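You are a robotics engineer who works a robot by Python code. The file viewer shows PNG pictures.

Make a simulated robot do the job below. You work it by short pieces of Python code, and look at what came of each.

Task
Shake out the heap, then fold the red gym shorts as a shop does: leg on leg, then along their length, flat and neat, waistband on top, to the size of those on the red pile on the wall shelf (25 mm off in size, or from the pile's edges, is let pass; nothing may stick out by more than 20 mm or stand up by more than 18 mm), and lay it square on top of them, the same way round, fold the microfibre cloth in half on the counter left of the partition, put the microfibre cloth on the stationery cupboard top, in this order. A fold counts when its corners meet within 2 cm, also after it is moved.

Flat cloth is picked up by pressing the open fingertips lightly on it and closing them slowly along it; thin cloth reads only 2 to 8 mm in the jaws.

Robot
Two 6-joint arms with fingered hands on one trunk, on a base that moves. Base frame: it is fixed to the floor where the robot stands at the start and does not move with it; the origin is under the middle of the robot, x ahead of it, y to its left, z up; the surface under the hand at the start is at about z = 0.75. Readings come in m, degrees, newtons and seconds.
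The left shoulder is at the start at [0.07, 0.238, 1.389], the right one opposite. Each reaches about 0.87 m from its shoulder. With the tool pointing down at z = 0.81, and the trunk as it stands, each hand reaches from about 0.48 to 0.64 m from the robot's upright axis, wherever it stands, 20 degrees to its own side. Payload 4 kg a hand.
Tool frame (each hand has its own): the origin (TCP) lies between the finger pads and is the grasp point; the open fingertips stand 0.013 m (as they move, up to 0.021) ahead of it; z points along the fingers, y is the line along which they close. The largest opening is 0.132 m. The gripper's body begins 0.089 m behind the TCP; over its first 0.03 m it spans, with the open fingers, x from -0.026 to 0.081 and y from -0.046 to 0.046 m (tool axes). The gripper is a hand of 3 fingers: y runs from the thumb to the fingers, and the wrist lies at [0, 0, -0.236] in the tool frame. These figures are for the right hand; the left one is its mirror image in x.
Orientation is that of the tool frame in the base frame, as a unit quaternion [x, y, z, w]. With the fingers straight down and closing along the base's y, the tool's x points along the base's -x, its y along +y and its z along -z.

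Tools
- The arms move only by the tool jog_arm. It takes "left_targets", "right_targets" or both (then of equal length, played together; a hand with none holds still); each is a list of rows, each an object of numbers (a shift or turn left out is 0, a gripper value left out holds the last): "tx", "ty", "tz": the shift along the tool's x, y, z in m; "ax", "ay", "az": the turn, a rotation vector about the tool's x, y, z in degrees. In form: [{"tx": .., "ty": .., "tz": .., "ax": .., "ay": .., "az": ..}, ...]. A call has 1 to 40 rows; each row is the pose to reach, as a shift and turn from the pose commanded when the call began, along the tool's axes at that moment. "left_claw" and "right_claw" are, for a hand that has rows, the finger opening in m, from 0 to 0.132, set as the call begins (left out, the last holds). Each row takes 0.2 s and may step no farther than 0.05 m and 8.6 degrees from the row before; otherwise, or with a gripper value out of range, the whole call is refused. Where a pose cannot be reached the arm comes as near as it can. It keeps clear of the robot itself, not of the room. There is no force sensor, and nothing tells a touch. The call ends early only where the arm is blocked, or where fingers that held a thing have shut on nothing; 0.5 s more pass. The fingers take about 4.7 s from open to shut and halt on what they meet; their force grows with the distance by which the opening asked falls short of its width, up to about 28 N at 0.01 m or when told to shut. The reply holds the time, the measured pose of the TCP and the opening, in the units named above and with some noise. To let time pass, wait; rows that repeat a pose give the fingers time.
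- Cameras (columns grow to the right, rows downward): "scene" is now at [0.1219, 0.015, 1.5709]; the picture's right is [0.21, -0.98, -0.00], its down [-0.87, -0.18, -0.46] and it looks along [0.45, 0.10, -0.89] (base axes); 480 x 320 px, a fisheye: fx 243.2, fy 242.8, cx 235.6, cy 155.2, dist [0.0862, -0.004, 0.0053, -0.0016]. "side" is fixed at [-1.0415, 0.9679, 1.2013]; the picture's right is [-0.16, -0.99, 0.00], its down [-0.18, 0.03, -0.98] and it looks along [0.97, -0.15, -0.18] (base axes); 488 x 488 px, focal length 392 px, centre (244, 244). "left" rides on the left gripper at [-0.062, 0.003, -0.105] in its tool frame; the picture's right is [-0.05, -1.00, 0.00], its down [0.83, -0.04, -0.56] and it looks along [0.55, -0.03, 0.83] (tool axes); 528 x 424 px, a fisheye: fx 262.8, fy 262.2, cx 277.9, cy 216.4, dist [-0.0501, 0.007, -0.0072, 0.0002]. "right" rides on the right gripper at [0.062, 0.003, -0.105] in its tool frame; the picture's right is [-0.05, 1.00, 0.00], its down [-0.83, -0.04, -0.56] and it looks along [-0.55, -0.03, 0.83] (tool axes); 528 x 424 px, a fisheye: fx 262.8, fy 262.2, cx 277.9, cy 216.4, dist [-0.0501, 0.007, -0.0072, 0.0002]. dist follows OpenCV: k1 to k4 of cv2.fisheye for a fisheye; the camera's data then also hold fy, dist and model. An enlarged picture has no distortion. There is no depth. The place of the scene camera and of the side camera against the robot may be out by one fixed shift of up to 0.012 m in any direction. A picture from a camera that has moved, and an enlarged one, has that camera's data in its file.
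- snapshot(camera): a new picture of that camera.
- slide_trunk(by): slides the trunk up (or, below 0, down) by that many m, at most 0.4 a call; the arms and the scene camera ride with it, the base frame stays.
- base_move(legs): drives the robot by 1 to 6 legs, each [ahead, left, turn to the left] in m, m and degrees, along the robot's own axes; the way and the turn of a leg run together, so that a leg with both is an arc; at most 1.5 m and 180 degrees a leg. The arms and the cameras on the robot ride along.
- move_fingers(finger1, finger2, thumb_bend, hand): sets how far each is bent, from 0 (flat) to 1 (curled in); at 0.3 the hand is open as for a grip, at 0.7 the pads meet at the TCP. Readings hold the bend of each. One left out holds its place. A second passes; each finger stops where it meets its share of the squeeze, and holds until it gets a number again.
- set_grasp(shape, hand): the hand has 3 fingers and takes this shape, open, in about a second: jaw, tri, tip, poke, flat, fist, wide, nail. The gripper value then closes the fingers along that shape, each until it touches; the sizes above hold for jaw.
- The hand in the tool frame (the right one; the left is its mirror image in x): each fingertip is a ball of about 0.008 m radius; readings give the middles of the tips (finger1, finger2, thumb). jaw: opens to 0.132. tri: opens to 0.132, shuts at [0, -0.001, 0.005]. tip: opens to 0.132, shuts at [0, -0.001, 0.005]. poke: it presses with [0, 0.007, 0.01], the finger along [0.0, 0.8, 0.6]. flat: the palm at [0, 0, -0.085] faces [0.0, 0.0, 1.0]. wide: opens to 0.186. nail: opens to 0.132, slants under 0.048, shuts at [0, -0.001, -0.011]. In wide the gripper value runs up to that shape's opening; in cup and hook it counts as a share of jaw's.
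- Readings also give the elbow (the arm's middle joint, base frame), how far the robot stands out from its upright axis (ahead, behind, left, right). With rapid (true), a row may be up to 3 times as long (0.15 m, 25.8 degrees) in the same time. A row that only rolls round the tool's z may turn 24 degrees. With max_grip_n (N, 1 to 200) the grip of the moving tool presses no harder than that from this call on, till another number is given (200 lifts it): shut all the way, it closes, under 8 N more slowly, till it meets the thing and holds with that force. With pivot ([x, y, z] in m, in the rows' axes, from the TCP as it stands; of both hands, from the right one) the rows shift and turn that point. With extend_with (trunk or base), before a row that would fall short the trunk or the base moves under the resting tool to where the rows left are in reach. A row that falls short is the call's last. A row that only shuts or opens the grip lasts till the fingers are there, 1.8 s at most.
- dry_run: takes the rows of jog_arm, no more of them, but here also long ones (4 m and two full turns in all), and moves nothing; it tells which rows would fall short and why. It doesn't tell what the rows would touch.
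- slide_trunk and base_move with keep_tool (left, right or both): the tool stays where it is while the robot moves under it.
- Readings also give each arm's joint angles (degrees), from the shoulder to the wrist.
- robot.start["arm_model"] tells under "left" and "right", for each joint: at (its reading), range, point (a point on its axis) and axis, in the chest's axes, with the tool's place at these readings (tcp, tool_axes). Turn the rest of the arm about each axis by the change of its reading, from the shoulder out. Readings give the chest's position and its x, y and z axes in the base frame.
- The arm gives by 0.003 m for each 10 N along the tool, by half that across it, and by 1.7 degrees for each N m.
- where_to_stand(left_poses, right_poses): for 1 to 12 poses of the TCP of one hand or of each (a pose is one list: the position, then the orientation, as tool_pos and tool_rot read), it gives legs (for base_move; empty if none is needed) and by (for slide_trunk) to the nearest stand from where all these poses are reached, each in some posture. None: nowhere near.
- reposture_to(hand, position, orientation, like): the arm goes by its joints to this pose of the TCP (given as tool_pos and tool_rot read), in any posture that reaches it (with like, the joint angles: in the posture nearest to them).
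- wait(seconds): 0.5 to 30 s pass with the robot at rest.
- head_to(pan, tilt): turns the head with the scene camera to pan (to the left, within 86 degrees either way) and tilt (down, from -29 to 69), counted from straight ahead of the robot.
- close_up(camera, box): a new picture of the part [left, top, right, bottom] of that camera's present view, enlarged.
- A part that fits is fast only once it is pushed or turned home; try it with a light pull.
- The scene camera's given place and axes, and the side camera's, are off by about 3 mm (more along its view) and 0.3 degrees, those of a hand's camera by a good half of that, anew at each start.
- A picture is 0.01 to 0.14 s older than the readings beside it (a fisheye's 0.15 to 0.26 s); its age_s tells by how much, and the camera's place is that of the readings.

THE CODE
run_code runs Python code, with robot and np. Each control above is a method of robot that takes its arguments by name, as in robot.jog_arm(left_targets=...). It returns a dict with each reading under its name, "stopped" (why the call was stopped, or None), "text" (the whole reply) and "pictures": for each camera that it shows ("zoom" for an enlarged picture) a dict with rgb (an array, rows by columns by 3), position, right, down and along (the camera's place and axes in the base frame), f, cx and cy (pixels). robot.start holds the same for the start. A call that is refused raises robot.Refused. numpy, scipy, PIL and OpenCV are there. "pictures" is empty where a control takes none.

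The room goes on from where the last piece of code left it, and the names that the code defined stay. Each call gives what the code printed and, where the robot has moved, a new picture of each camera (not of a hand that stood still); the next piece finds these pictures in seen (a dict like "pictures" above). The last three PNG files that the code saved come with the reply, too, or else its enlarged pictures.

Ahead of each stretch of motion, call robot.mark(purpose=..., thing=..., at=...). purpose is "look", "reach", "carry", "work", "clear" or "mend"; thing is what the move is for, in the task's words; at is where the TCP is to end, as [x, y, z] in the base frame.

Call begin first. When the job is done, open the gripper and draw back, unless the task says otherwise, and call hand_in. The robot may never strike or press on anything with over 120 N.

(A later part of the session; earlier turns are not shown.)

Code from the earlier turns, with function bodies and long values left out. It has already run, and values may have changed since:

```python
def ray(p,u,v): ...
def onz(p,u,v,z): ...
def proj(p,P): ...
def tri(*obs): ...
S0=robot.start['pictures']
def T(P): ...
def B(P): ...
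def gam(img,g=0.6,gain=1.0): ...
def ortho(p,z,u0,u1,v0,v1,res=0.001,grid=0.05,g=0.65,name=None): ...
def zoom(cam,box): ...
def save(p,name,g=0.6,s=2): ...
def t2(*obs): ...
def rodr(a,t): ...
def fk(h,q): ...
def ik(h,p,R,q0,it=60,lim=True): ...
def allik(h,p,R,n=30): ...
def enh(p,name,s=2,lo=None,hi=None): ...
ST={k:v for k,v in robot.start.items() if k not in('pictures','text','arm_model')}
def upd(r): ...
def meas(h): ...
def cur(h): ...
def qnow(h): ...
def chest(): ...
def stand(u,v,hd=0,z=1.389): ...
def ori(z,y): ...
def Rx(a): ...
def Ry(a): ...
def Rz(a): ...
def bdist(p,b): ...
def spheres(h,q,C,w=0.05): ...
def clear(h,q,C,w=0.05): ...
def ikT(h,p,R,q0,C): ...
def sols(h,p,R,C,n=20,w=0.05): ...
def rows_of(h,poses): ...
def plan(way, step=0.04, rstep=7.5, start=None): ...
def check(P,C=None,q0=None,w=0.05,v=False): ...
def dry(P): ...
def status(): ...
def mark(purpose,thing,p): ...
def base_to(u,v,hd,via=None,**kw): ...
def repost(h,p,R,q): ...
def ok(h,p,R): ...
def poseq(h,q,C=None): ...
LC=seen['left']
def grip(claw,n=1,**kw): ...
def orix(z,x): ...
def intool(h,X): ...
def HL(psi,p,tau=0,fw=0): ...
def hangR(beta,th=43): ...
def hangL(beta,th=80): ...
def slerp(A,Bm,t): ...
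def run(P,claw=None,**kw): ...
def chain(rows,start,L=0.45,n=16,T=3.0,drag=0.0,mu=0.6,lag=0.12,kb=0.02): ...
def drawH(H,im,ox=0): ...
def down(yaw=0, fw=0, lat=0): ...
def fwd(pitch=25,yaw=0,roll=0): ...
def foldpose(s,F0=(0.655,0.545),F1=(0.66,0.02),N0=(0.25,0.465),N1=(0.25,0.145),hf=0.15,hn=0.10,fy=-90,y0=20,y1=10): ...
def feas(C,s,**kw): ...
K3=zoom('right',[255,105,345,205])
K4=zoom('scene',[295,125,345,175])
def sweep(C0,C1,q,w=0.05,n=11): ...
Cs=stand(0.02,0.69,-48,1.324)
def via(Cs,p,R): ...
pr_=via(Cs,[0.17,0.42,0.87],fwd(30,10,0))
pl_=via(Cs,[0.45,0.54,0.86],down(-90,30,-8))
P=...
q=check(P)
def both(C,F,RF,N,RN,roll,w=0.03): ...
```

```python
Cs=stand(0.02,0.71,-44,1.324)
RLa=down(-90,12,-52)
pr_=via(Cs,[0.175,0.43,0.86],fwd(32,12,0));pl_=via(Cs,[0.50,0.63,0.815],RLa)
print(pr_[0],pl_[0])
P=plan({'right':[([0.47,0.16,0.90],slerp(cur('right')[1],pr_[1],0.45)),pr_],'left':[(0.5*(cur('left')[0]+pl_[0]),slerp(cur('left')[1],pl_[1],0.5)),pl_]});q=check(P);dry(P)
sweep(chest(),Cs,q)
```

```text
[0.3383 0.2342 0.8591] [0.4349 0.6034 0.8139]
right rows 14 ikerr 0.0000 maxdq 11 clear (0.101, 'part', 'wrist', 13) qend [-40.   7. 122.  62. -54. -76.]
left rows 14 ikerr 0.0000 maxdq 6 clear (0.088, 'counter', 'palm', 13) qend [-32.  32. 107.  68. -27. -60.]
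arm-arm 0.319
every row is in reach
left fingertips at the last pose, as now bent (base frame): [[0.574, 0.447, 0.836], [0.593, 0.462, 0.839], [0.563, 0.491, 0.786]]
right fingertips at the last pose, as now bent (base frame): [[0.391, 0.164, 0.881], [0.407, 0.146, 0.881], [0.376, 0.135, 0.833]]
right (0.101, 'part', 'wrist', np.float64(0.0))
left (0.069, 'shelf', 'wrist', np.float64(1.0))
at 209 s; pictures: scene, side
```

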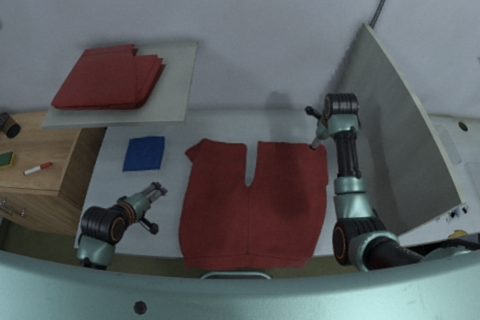

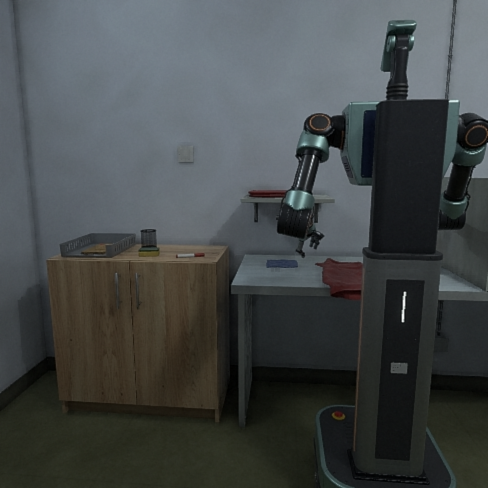

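```python
mark('reach','red gym shorts',[0.50,0.63,0.815])
run(P,claw={'left':0.05,'right':0.05})
base_to(0.02,0.71,-44)
upd(robot.head_to(pan=10,tilt=58));status()
G0=robot.snapshot(camera='scene')['pictures']['scene']
ortho(G0,0.757,0.15,0.8,-0.12,0.66,res=0.0008,name='a.png',g=0.5)
save(robot.snapshot(camera='left')['pictures']['left'],'b.png',g=0.45)
save(robot.snapshot(camera='right')['pictures']['right'],'c.png',g=0.45)
```

```text
left p [0.5002 0.6345 0.8148] z [ 0.21 -0.77 -0.6 ] y [ 0.01 -0.62  0.79] w 0.0505 q [-32.6  31.9 107.3  67.8 -27.3 -59.1] 
right p [0.1768 0.4329 0.86  ] z [ 0.83  0.18 -0.53] y [0.52 0.11 0.85] w 0.0505 q [-40.4   7.1 122.   61.7 -53.5 -75.9] 
chest [0.02  0.712 1.324] hd -43.7 t 217.1
at 217 s; pictures: scene, right, left, side, a.png, b.png, c.png
```

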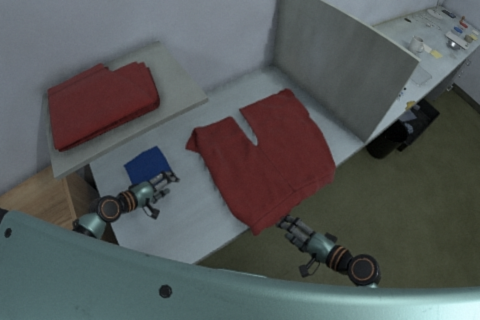

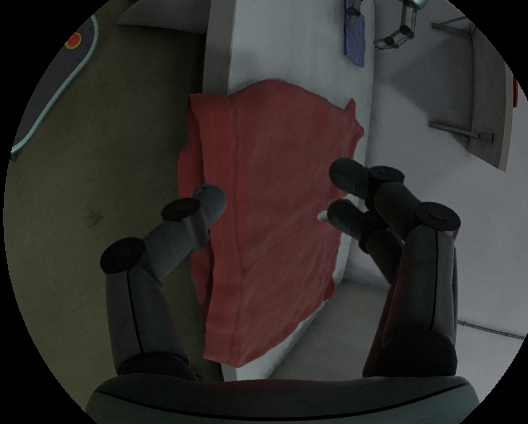

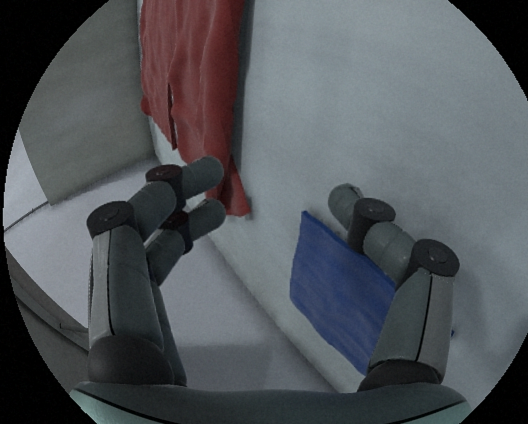

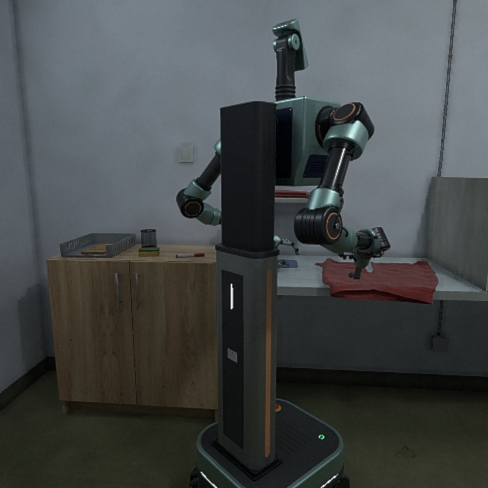

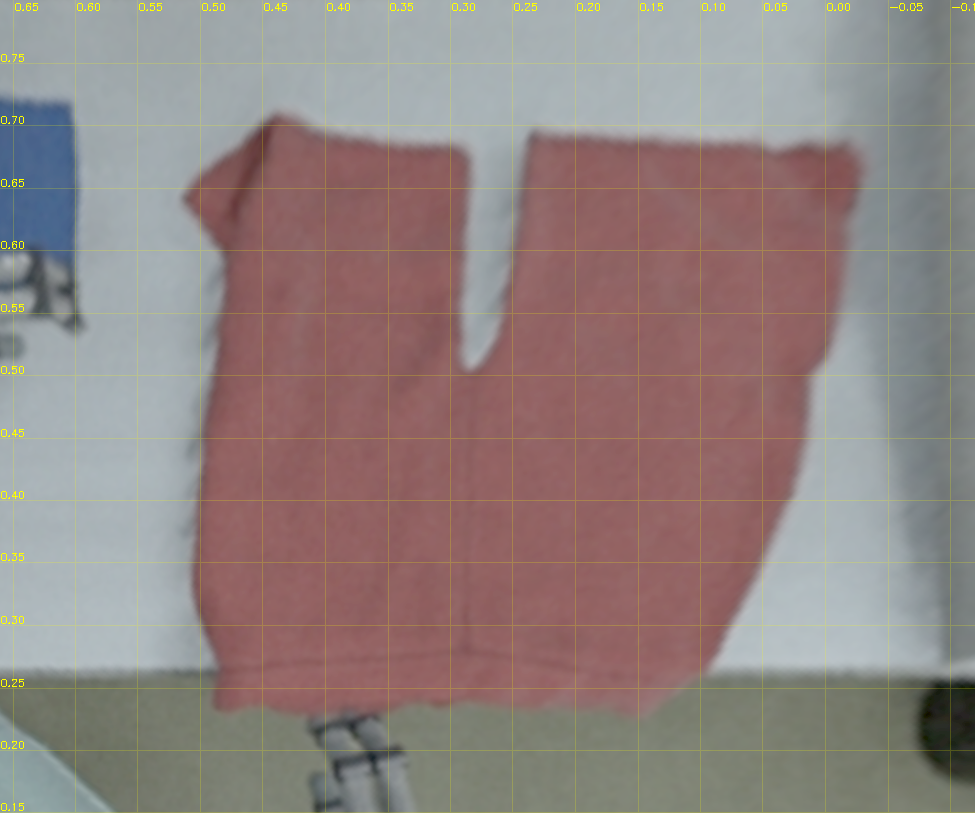

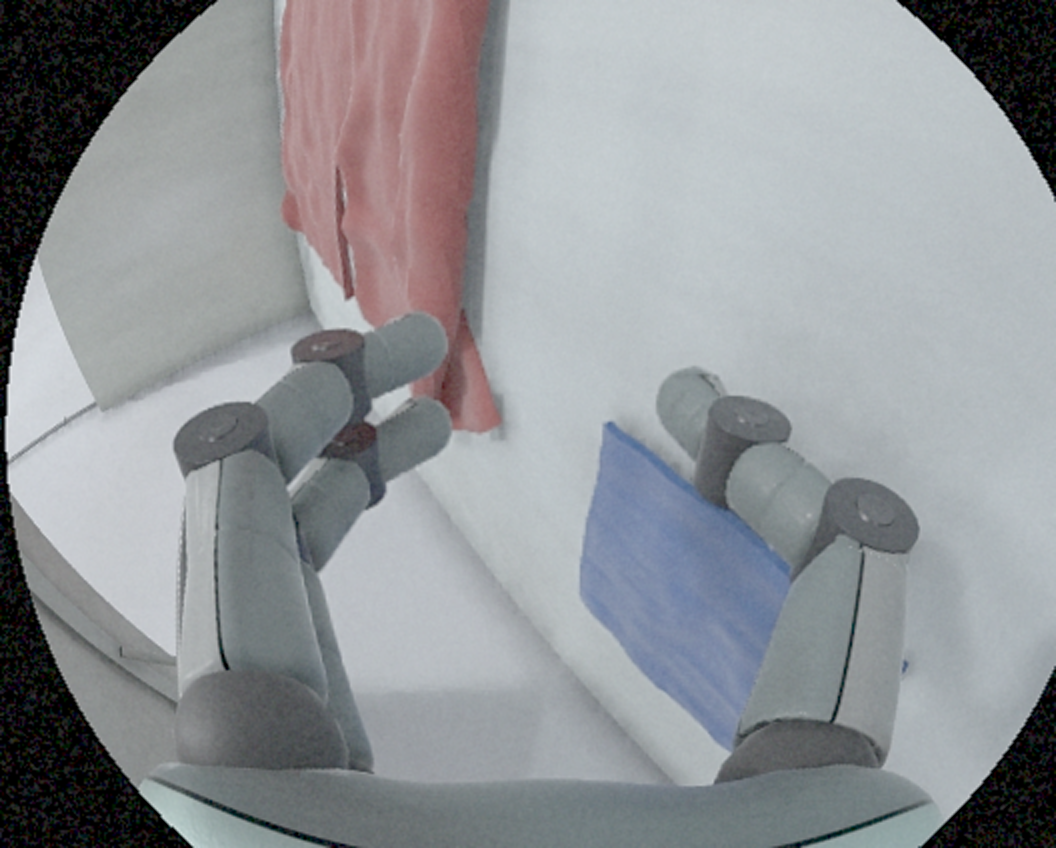

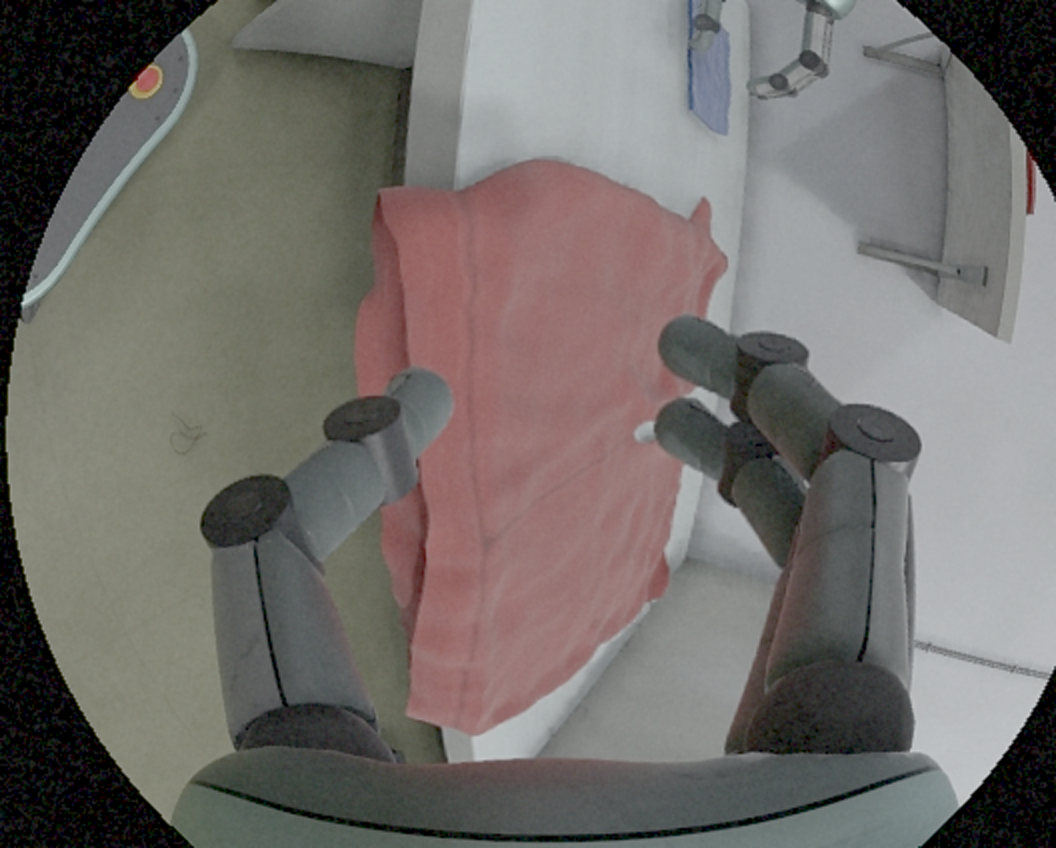

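```python
M1=zoom('left',[200,140,290,230]);save(M1,'a.png',g=0.42)
M2=zoom('scene',[175,115,225,165]);save(M2,'b.png',g=0.42)
M3=zoom('scene',[230,195,290,250]);save(M3,'c.png',g=0.42)
MR=robot.snapshot(camera='right')['pictures']['right']
```

```text
at 217 s; pictures: a.png, b.png, c.png
```

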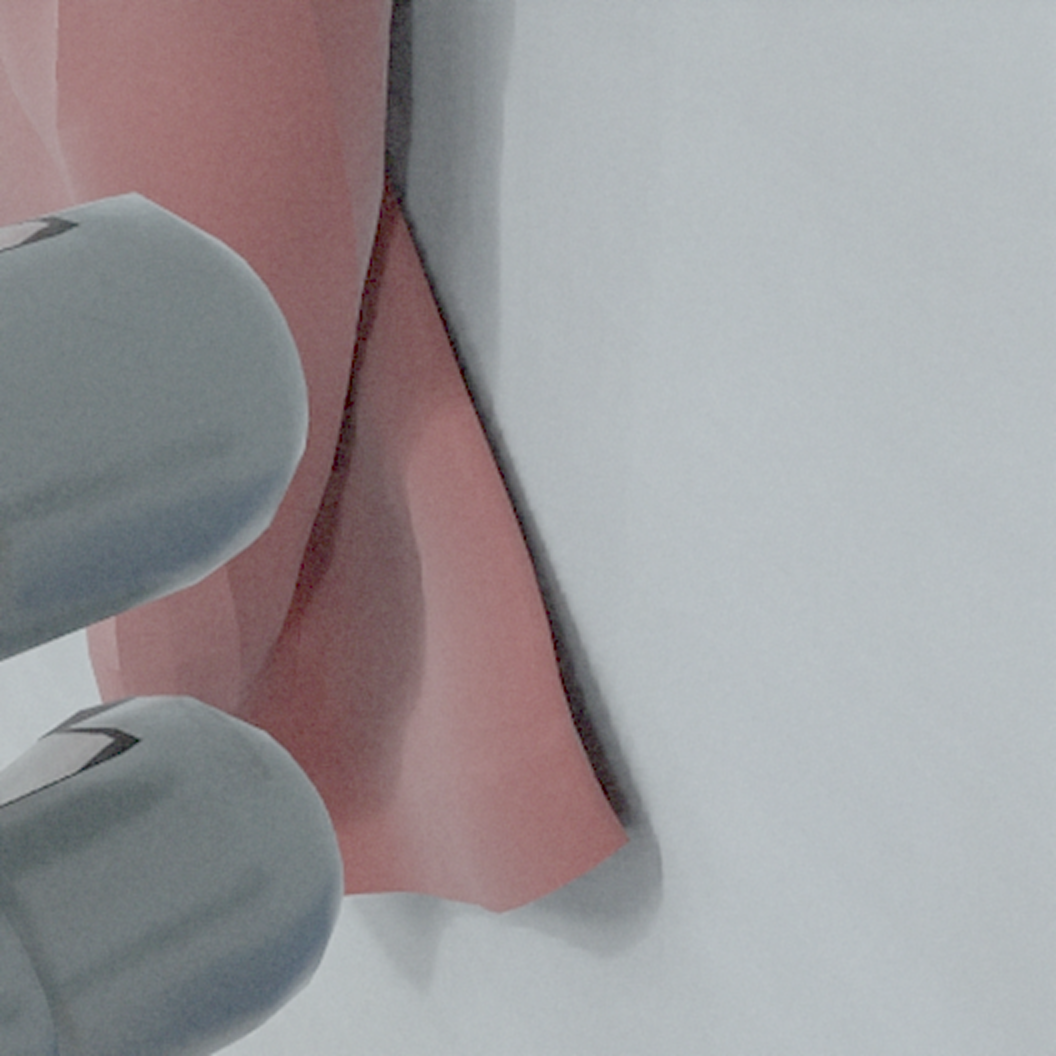

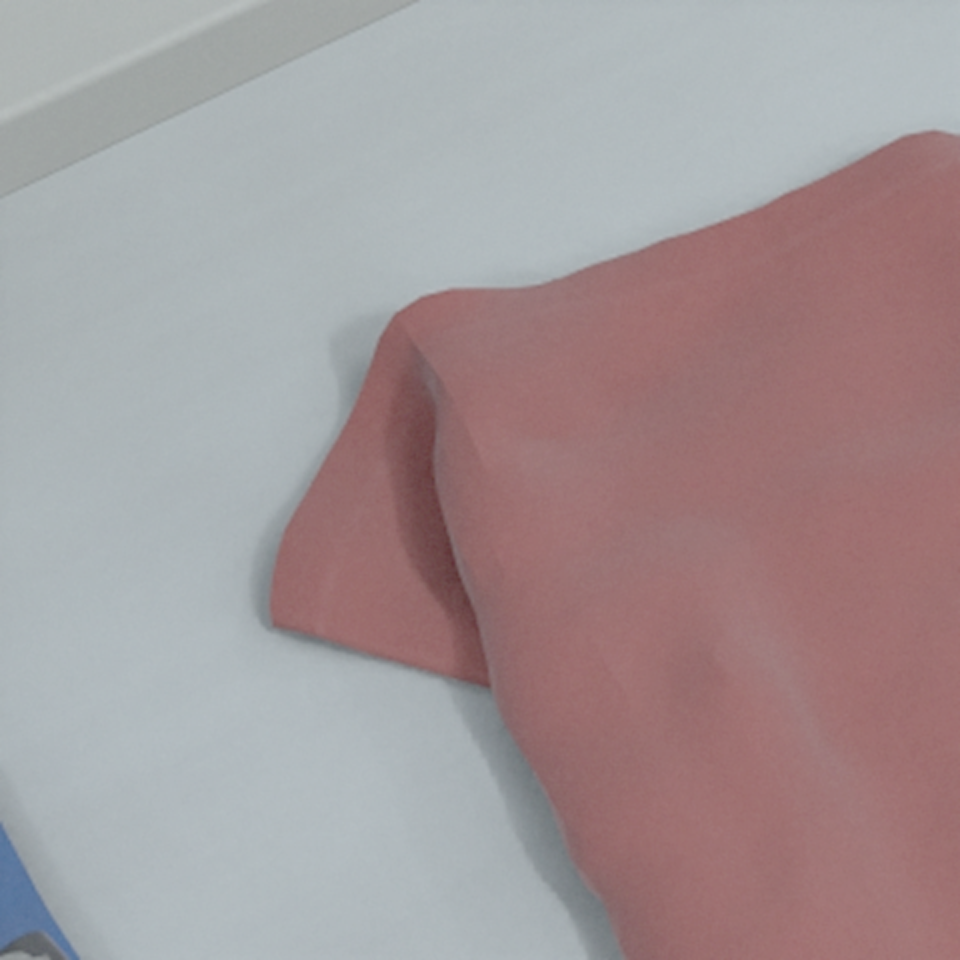

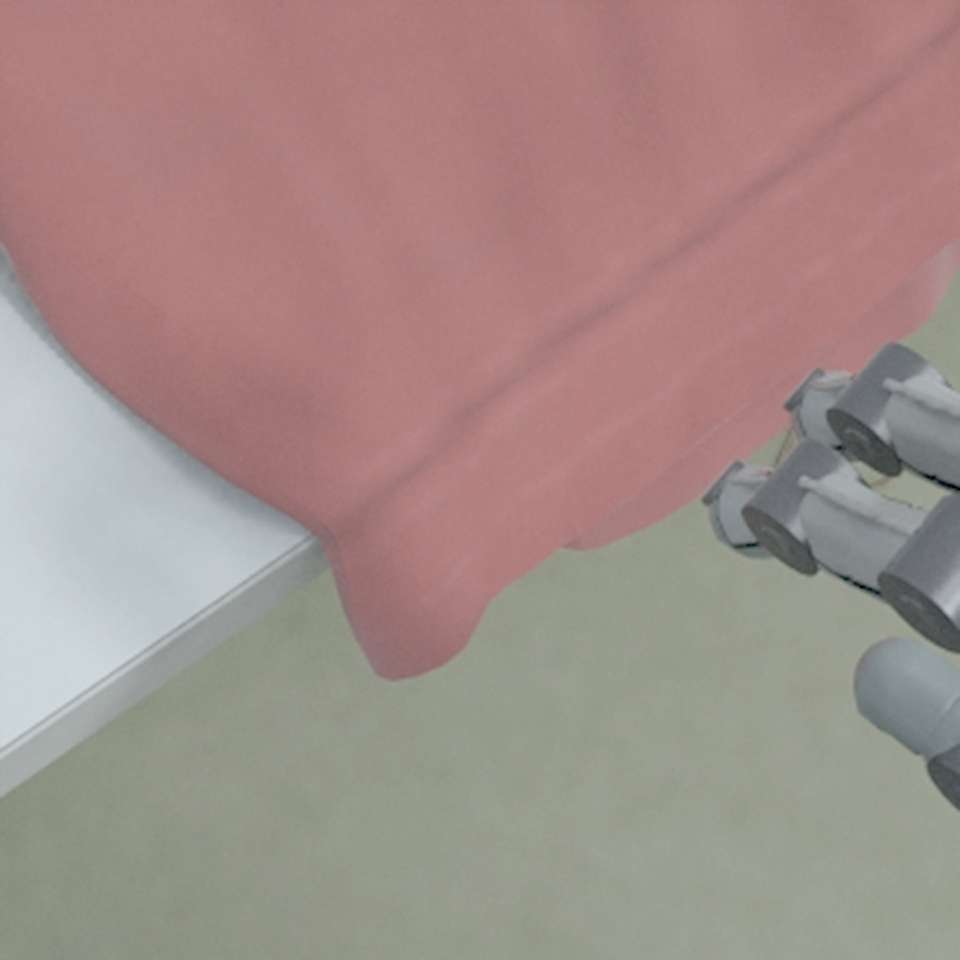

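```python
print('hem corner',t2((M1,628/2,841/2),(M2,272/2,626/2)),t2((M1,628/2,841/2),(M2,272/2,626/2),(MR,706/2,198/2)))
print('hem 2',t2((M1,500/2,912/2),(M2,287/2,530/2)))
print('shadow',T(onz(M1,625/2,815/2,0.75)))
print('waist corner',t2((MR,380/2,190/2),(M3,385/2,678/2)))
print('waist top2',t2((MR,398/2,245/2),(M3,490/2,598/2)))
print('waist low',t2((MR,362/2,300/2),(M3,580/2,549/2)))
print('edge',t2((MR,455/2,191/2),(M3,315/2,535/2)))
ML=robot.snapshot(camera='left')['pictures']['left']
print('mf corner',t2((ML,610/2,423/2),(LC,317,9)),t2((ML,581/2,592/2),(LC,217,22)))
```

```text
hem corner (array([0.6375, 0.5153, 0.7537]), [0.0005, 0.0005]) (array([0.6353, 0.5169, 0.7568]), [0.0017, 0.0015, 0.0016])
hem 2 (array([0.6567, 0.5   , 0.7614]), [0.0009, 0.0009])
shadow [0.6415 0.509  0.75  ]
waist corner (array([0.2353, 0.4867, 0.7269]), [0.0023, 0.0023])
waist top2 (array([0.2346, 0.4609, 0.7413]), [0.0018, 0.0018])
waist low (array([0.2365, 0.4321, 0.7118]), [0.0026, 0.0026])
edge (array([0.2643, 0.4857, 0.7474]), [0.0024, 0.0024])
mf corner (array([0.5636, 0.6033, 0.7597]), [0.0002, 0.0002]) (array([0.7114, 0.6062, 0.7582]), [0.0016, 0.0016])
at 217 s; pictures: none, as the robot has not moved
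```

```python
RLp=down(-90,30,-8);gL=np.array([0.641,0.508,0.7655])
RRn=fwd(-3,12,0);gR=np.array([0.244,0.467,0.750])
way={'left':[([0.585,0.555,0.80],down(-90,35,-32)),([0.632,0.513,0.782],down(-90,35,-12))],
     'right':[([0.18,0.452,0.79],fwd(14,12,0)),([0.20,0.458,0.748],RRn)]}
P=plan(way,step=[0.03,0.02]);q=check(P,w=0.05);dry(P)
P2=plan({'left':[(gL,RLp)],'right':[(gR,RRn)]},start={h:P[h][-1] for h in P},step=0.012);check(P2,q0=q,w=0.05)
```

```text
left rows 9 ikerr 0.0001 maxdq 19 clear (0.037, 'shelf', 'wrist', 8) qend [  8.  -3.  80. -23. -56. -36.]
right rows 9 ikerr 0.0001 maxdq 12 clear (0.142, 'counter', 'palm', 8) qend [ -16.    2.   52.  122.  -74. -149.]
arm-arm 0.280
every row is in reach
left fingertips at the last pose, as now bent (base frame): [[0.724, 0.307, 0.778], [0.744, 0.305, 0.792], [0.75, 0.369, 0.772]]
right fingertips at the last pose, as now bent (base frame): [[0.311, 0.405, 0.781], [0.31, 0.381, 0.781], [0.313, 0.393, 0.714]]
left rows 4 ikerr 0.0000 maxdq 2 clear (0.035, 'shelf', 'wrist', 1) qend [ 14.  -2.  72. -20. -60. -38.]
right rows 4 ikerr 0.0002 maxdq 1 clear (0.098, 'counter', 'palm', 3) qend [ -12.   -2.   50.  119.  -71. -148.]
arm-arm 0.258
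at 217 s; pictures: scene, side
```

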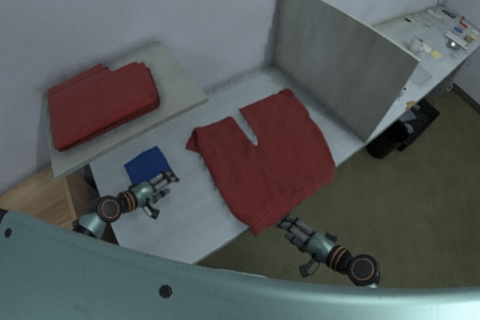

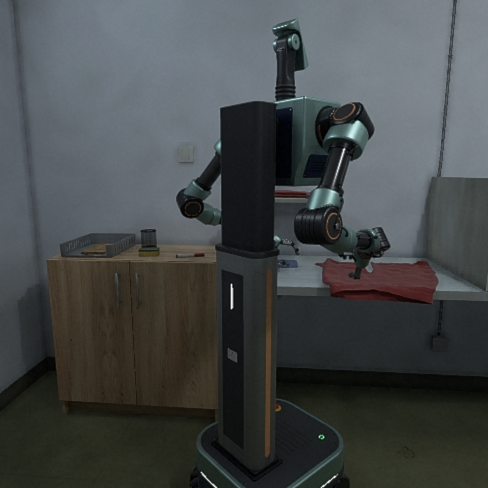

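```python
mark('reach','red gym shorts',gL)
run(P,claw={'left':0.034,'right':0.07});status()
N1=zoom('left',[160,80,400,320]);save(N1,'a.png',g=0.45)
N2=zoom('right',[130,60,410,340]);save(N2,'b.png',g=0.45)
```

```text
left p [0.6319 0.5125 0.7824] z [ 0.57 -0.17 -0.8 ] y [ 0.   -0.98  0.21] w 0.0338 q [  7.2  -3.4  81.4 -22.7 -56.7 -36. ] ('err', array([-0.0001, -0.0005,  0.0004]))
right p [0.1991 0.458  0.7475] z [0.98 0.21 0.05] y [-0.05 -0.01  1.  ] w 0.0688 q [ -16.     1.8   51.9  122.   -74.3 -149.1] ('err', array([-0.0009, -0.    , -0.0005]))
chest [0.02  0.711 1.324] hd -43.7 t 219.6
at 220 s; pictures: scene, right, left, side, a.png, b.png
```

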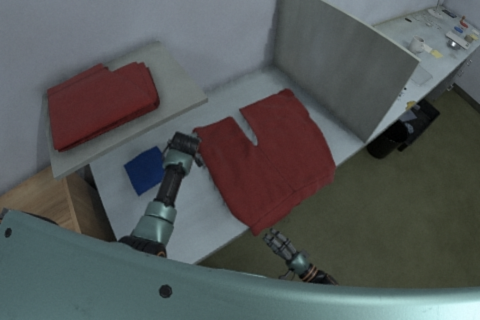

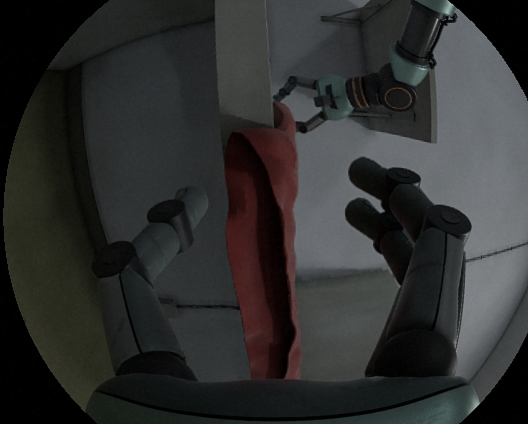

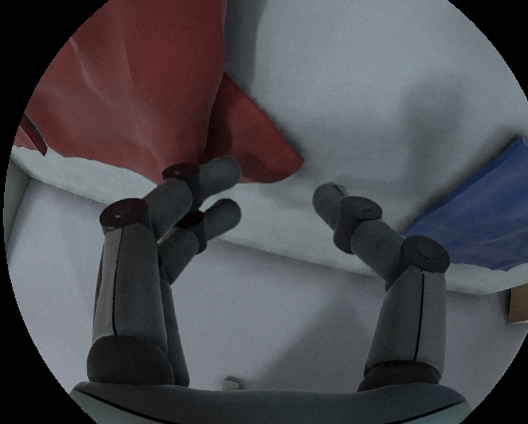

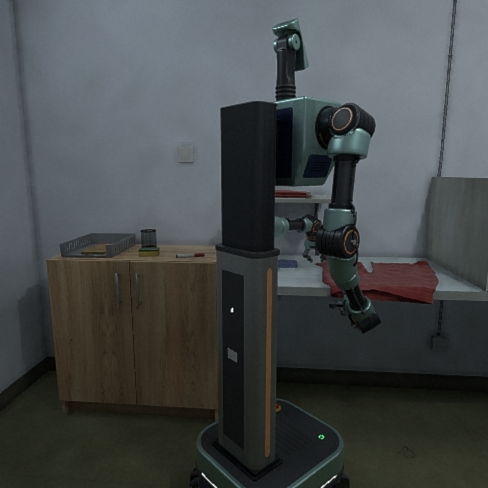

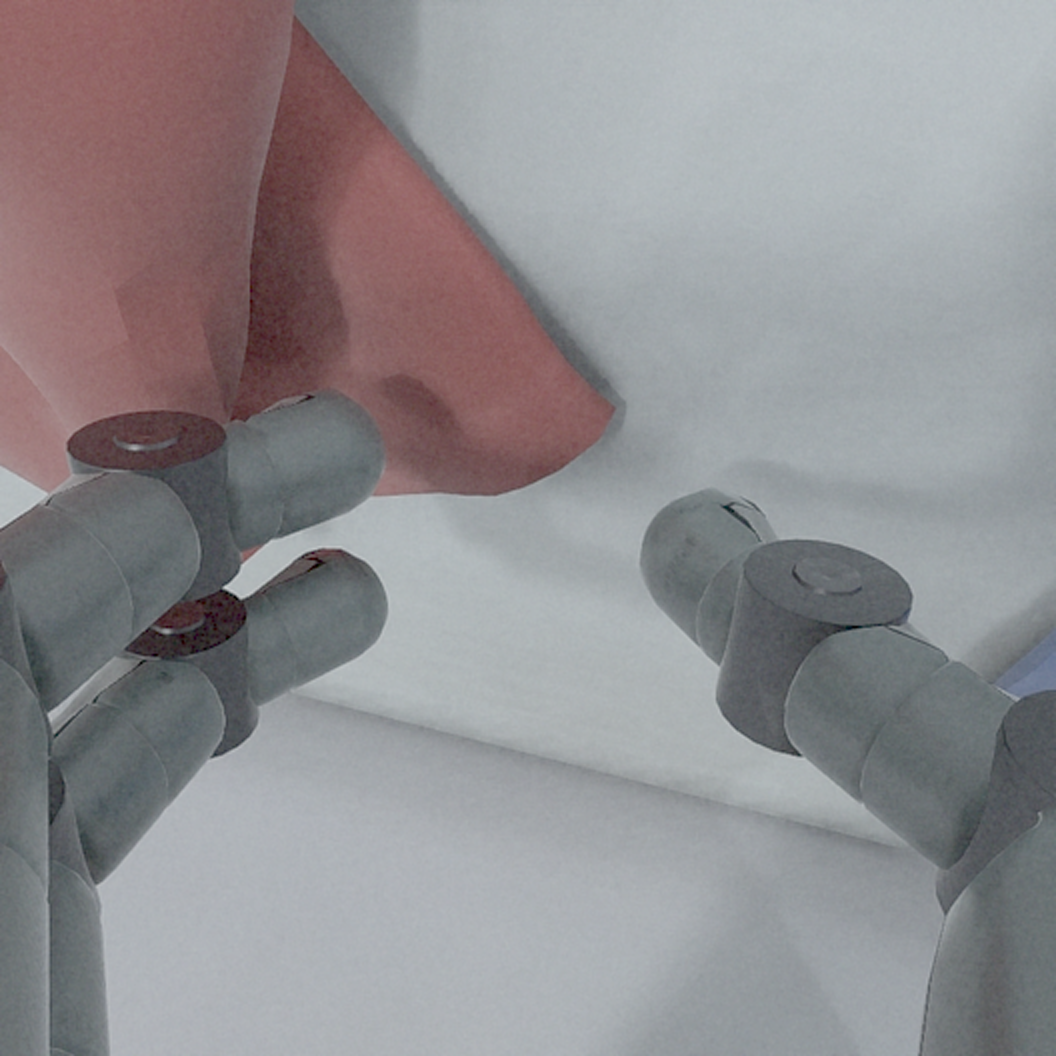

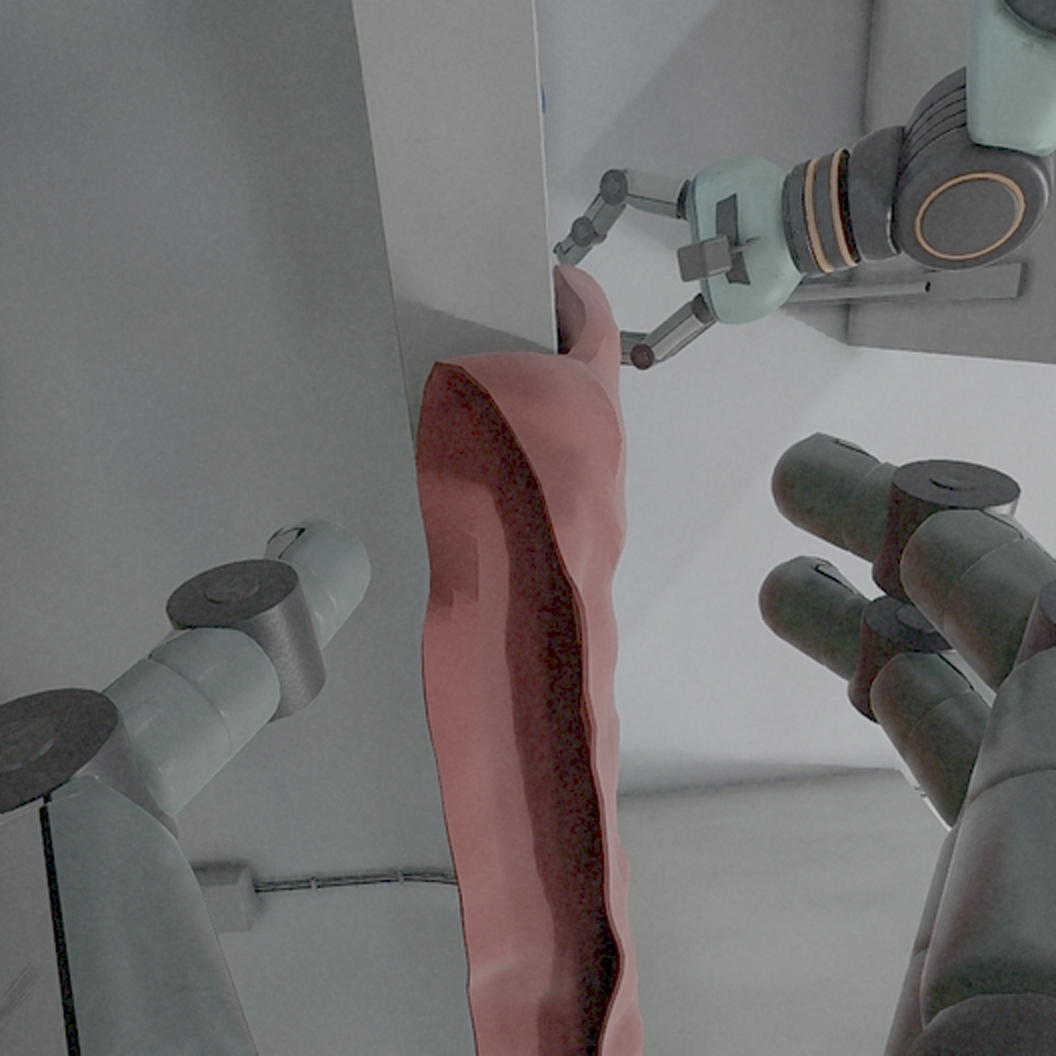

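```python
print('waist corner',t2((N2,440/2,362/2),(MR,380/2,190/2)))
def onu(p,u,v,U0):
    o,d=ray(p,u,v);o=T(o);d=T(d);return o+d*(U0-o[0])/d[0]
print([onu(N2,a/2,b/2,0.238) for a,b in((417,440),(428,560),(422,640),(577,590))])
print('counter edge',[onu(N2,a/2,b/2,0.264) for a,b in((548,200),(380,200))])
print('hem',t2((N1,614/2,406/2),(M1,628/2,841/2)),t2((N1,614/2,406/2),(M2,272/2,626/2)))
gL=np.array([0.638,0.506,0.7665]);gR=np.array([0.2445,0.466,0.746])
P2=plan({'left':[(gL,RLp)],'right':[(gR,RRn)]},step=0.012)
run(P2);status();print(ST['left_fingertips'],ST['left_bend'])
N3=zoom('left',[160,80,400,320]);save(N3,'a.png',g=0.45)
N4=zoom('right',[130,60,410,340]);save(N4,'b.png',g=0.45)
```

```text
waist corner (array([0.2344, 0.4895, 0.7267]), [0.0007, 0.0007])
[array([0.238 , 0.475 , 0.7196]), array([0.238 , 0.4489, 0.7185]), array([0.238 , 0.4298, 0.7145]), array([0.238 , 0.4393, 0.751 ])]
counter edge [array([0.264 , 0.5207, 0.7507]), array([0.264 , 0.5227, 0.7144])]
hem (array([0.6327, 0.5198, 0.7562]), [0.0005, 0.0005]) (array([0.6353, 0.5175, 0.7548]), [0.0023, 0.0023])
left p [0.6383 0.505  0.7691] z [ 0.51 -0.12 -0.85] y [ 0.   -0.99  0.14] w 0.0338 q [ 12.9  -3.   74.  -20.9 -60.8 -38.1] ('err', array([ 0.0003, -0.001 ,  0.0026]))
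right p [0.2436 0.4656 0.7451] z [0.98 0.21 0.05] y [-0.05 -0.01  1.  ] w 0.0688 q [ -11.6   -2.    48.1  119.3  -71.9 -149.9] ('err', array([-0.0009, -0.0004, -0.0009]))
chest [0.02  0.711 1.324] hd -43.7 t 220.9
[[-0.0122, 0.0245, 0.0048], [0.0119, 0.0247, 0.0048], [-0.0009, -0.0258, 0.0038]] [0.6, 0.6, 0.59]
at 221 s; pictures: scene, right, left, side, a.png, b.png
```

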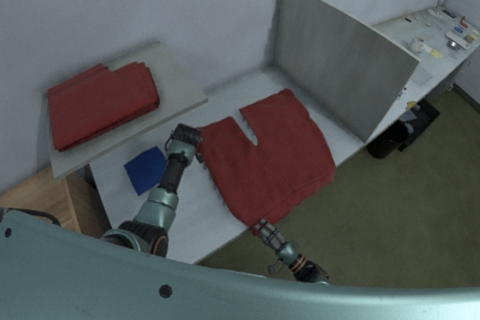

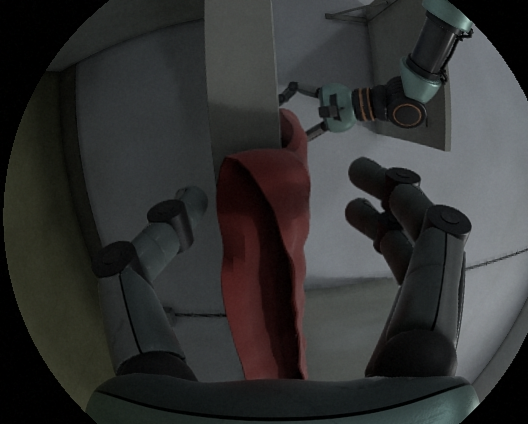

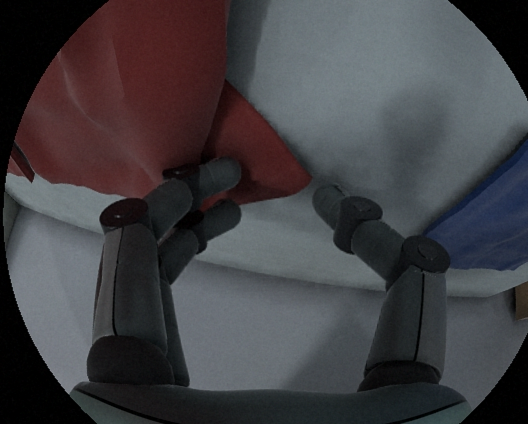

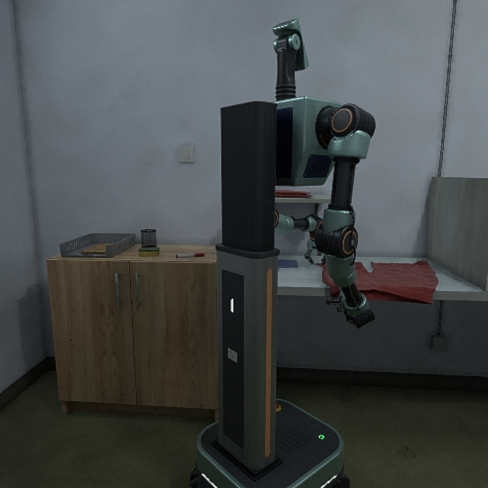

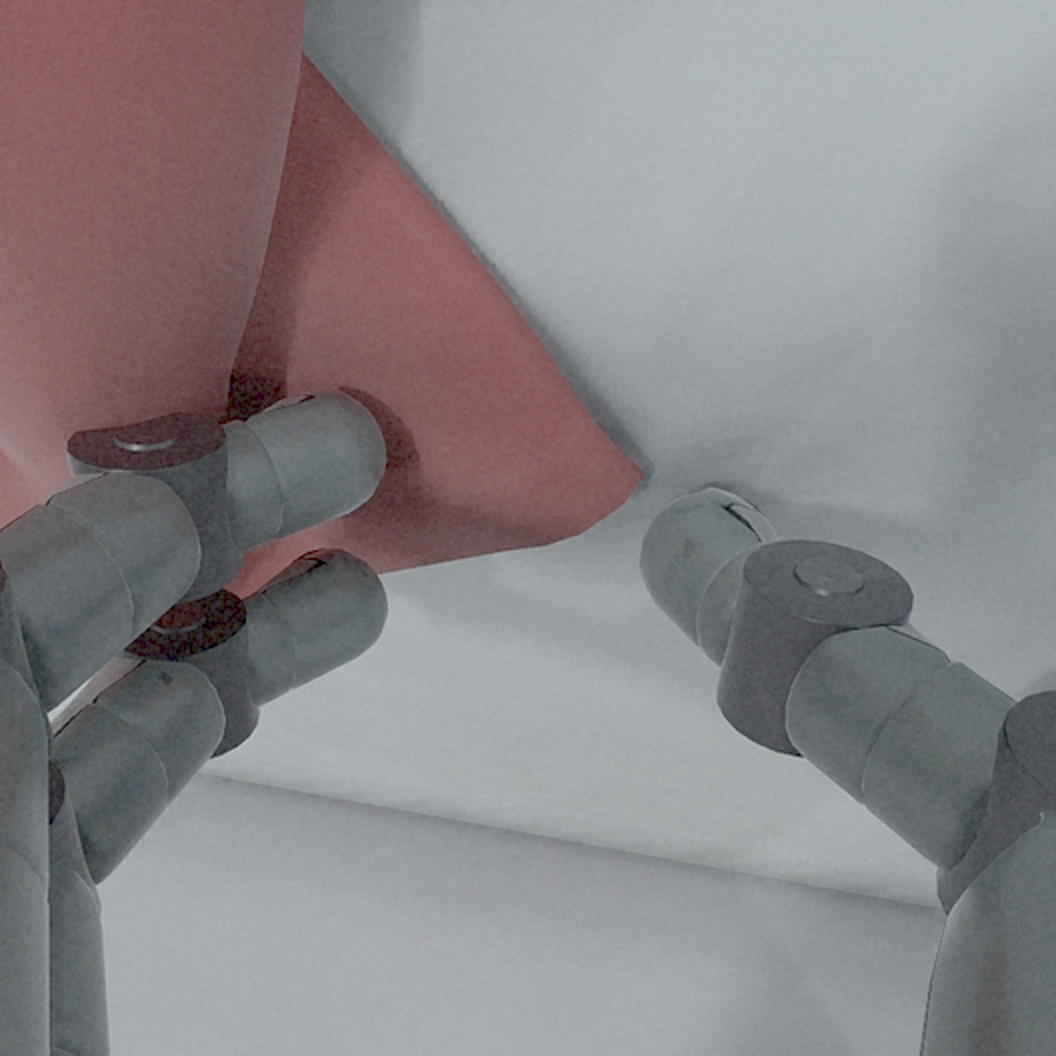

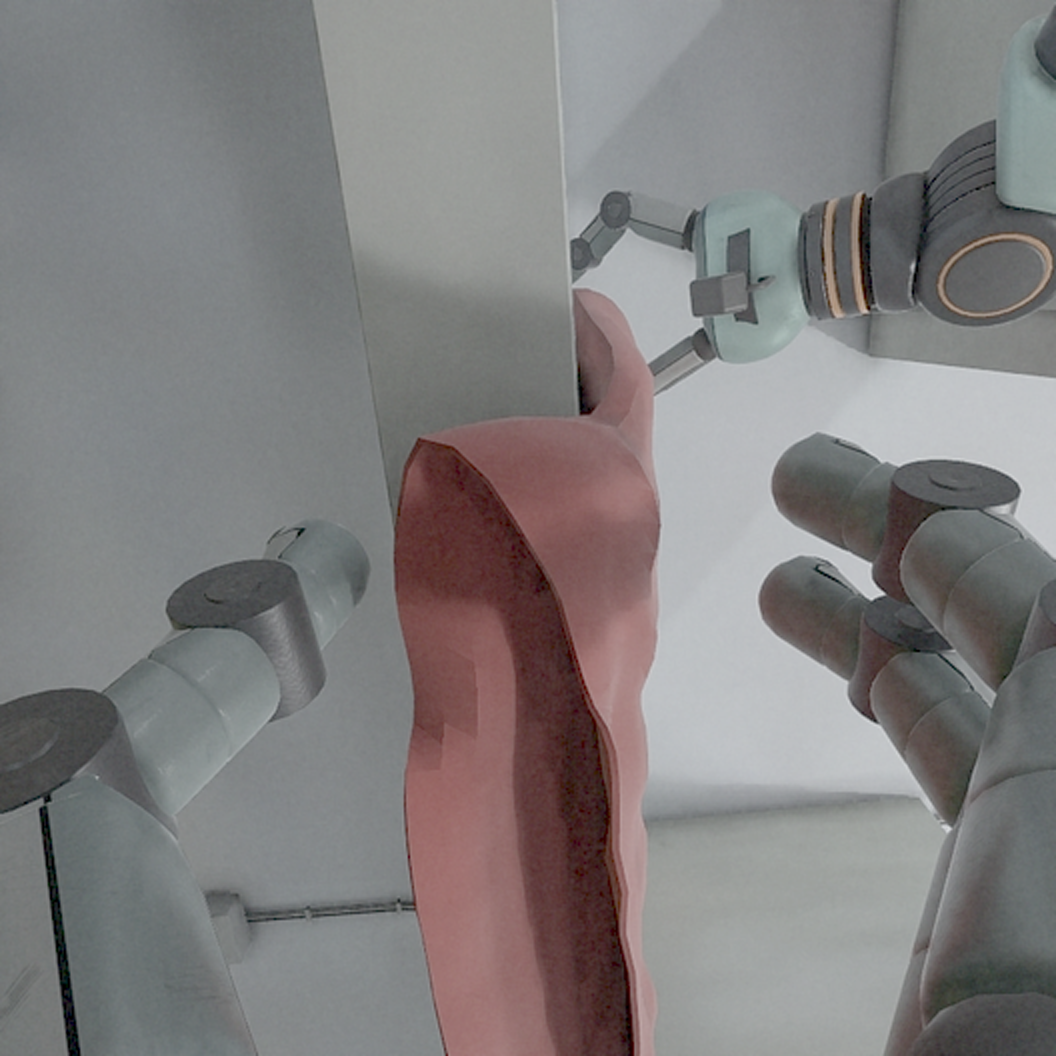

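```python
grip({'left':0.0,'right':0.0});
if max(ST['left_width'],ST['right_width'])>0.012: grip({'left':0.0,'right':0.0})
status()
N3=zoom('left',[160,80,400,320]);save(N3,'a.png',g=0.45)
N4=zoom('right',[130,60,410,340]);save(N4,'b.png',g=0.45)
```

```text
left p [0.6378 0.5037 0.7697] z [ 0.5  -0.12 -0.86] y [ 0.   -0.99  0.14] w 0.0 q [ 13.1  -2.9  73.8 -20.5 -60.8 -38.1] ('err', array([-0.0002, -0.0023,  0.0032]))
right p [0.2416 0.4651 0.7476] z [0.98 0.21 0.06] y [-0.06 -0.01  1.  ] w 0.0091 q [ -11.9   -1.9   48.5  119.6  -72.2 -150. ] ('err', array([-0.0029, -0.0009,  0.0016]))
chest [0.019 0.711 1.324] hd -43.7 t 224.6
at 225 s; pictures: scene, right, left, side, a.png, b.png
```

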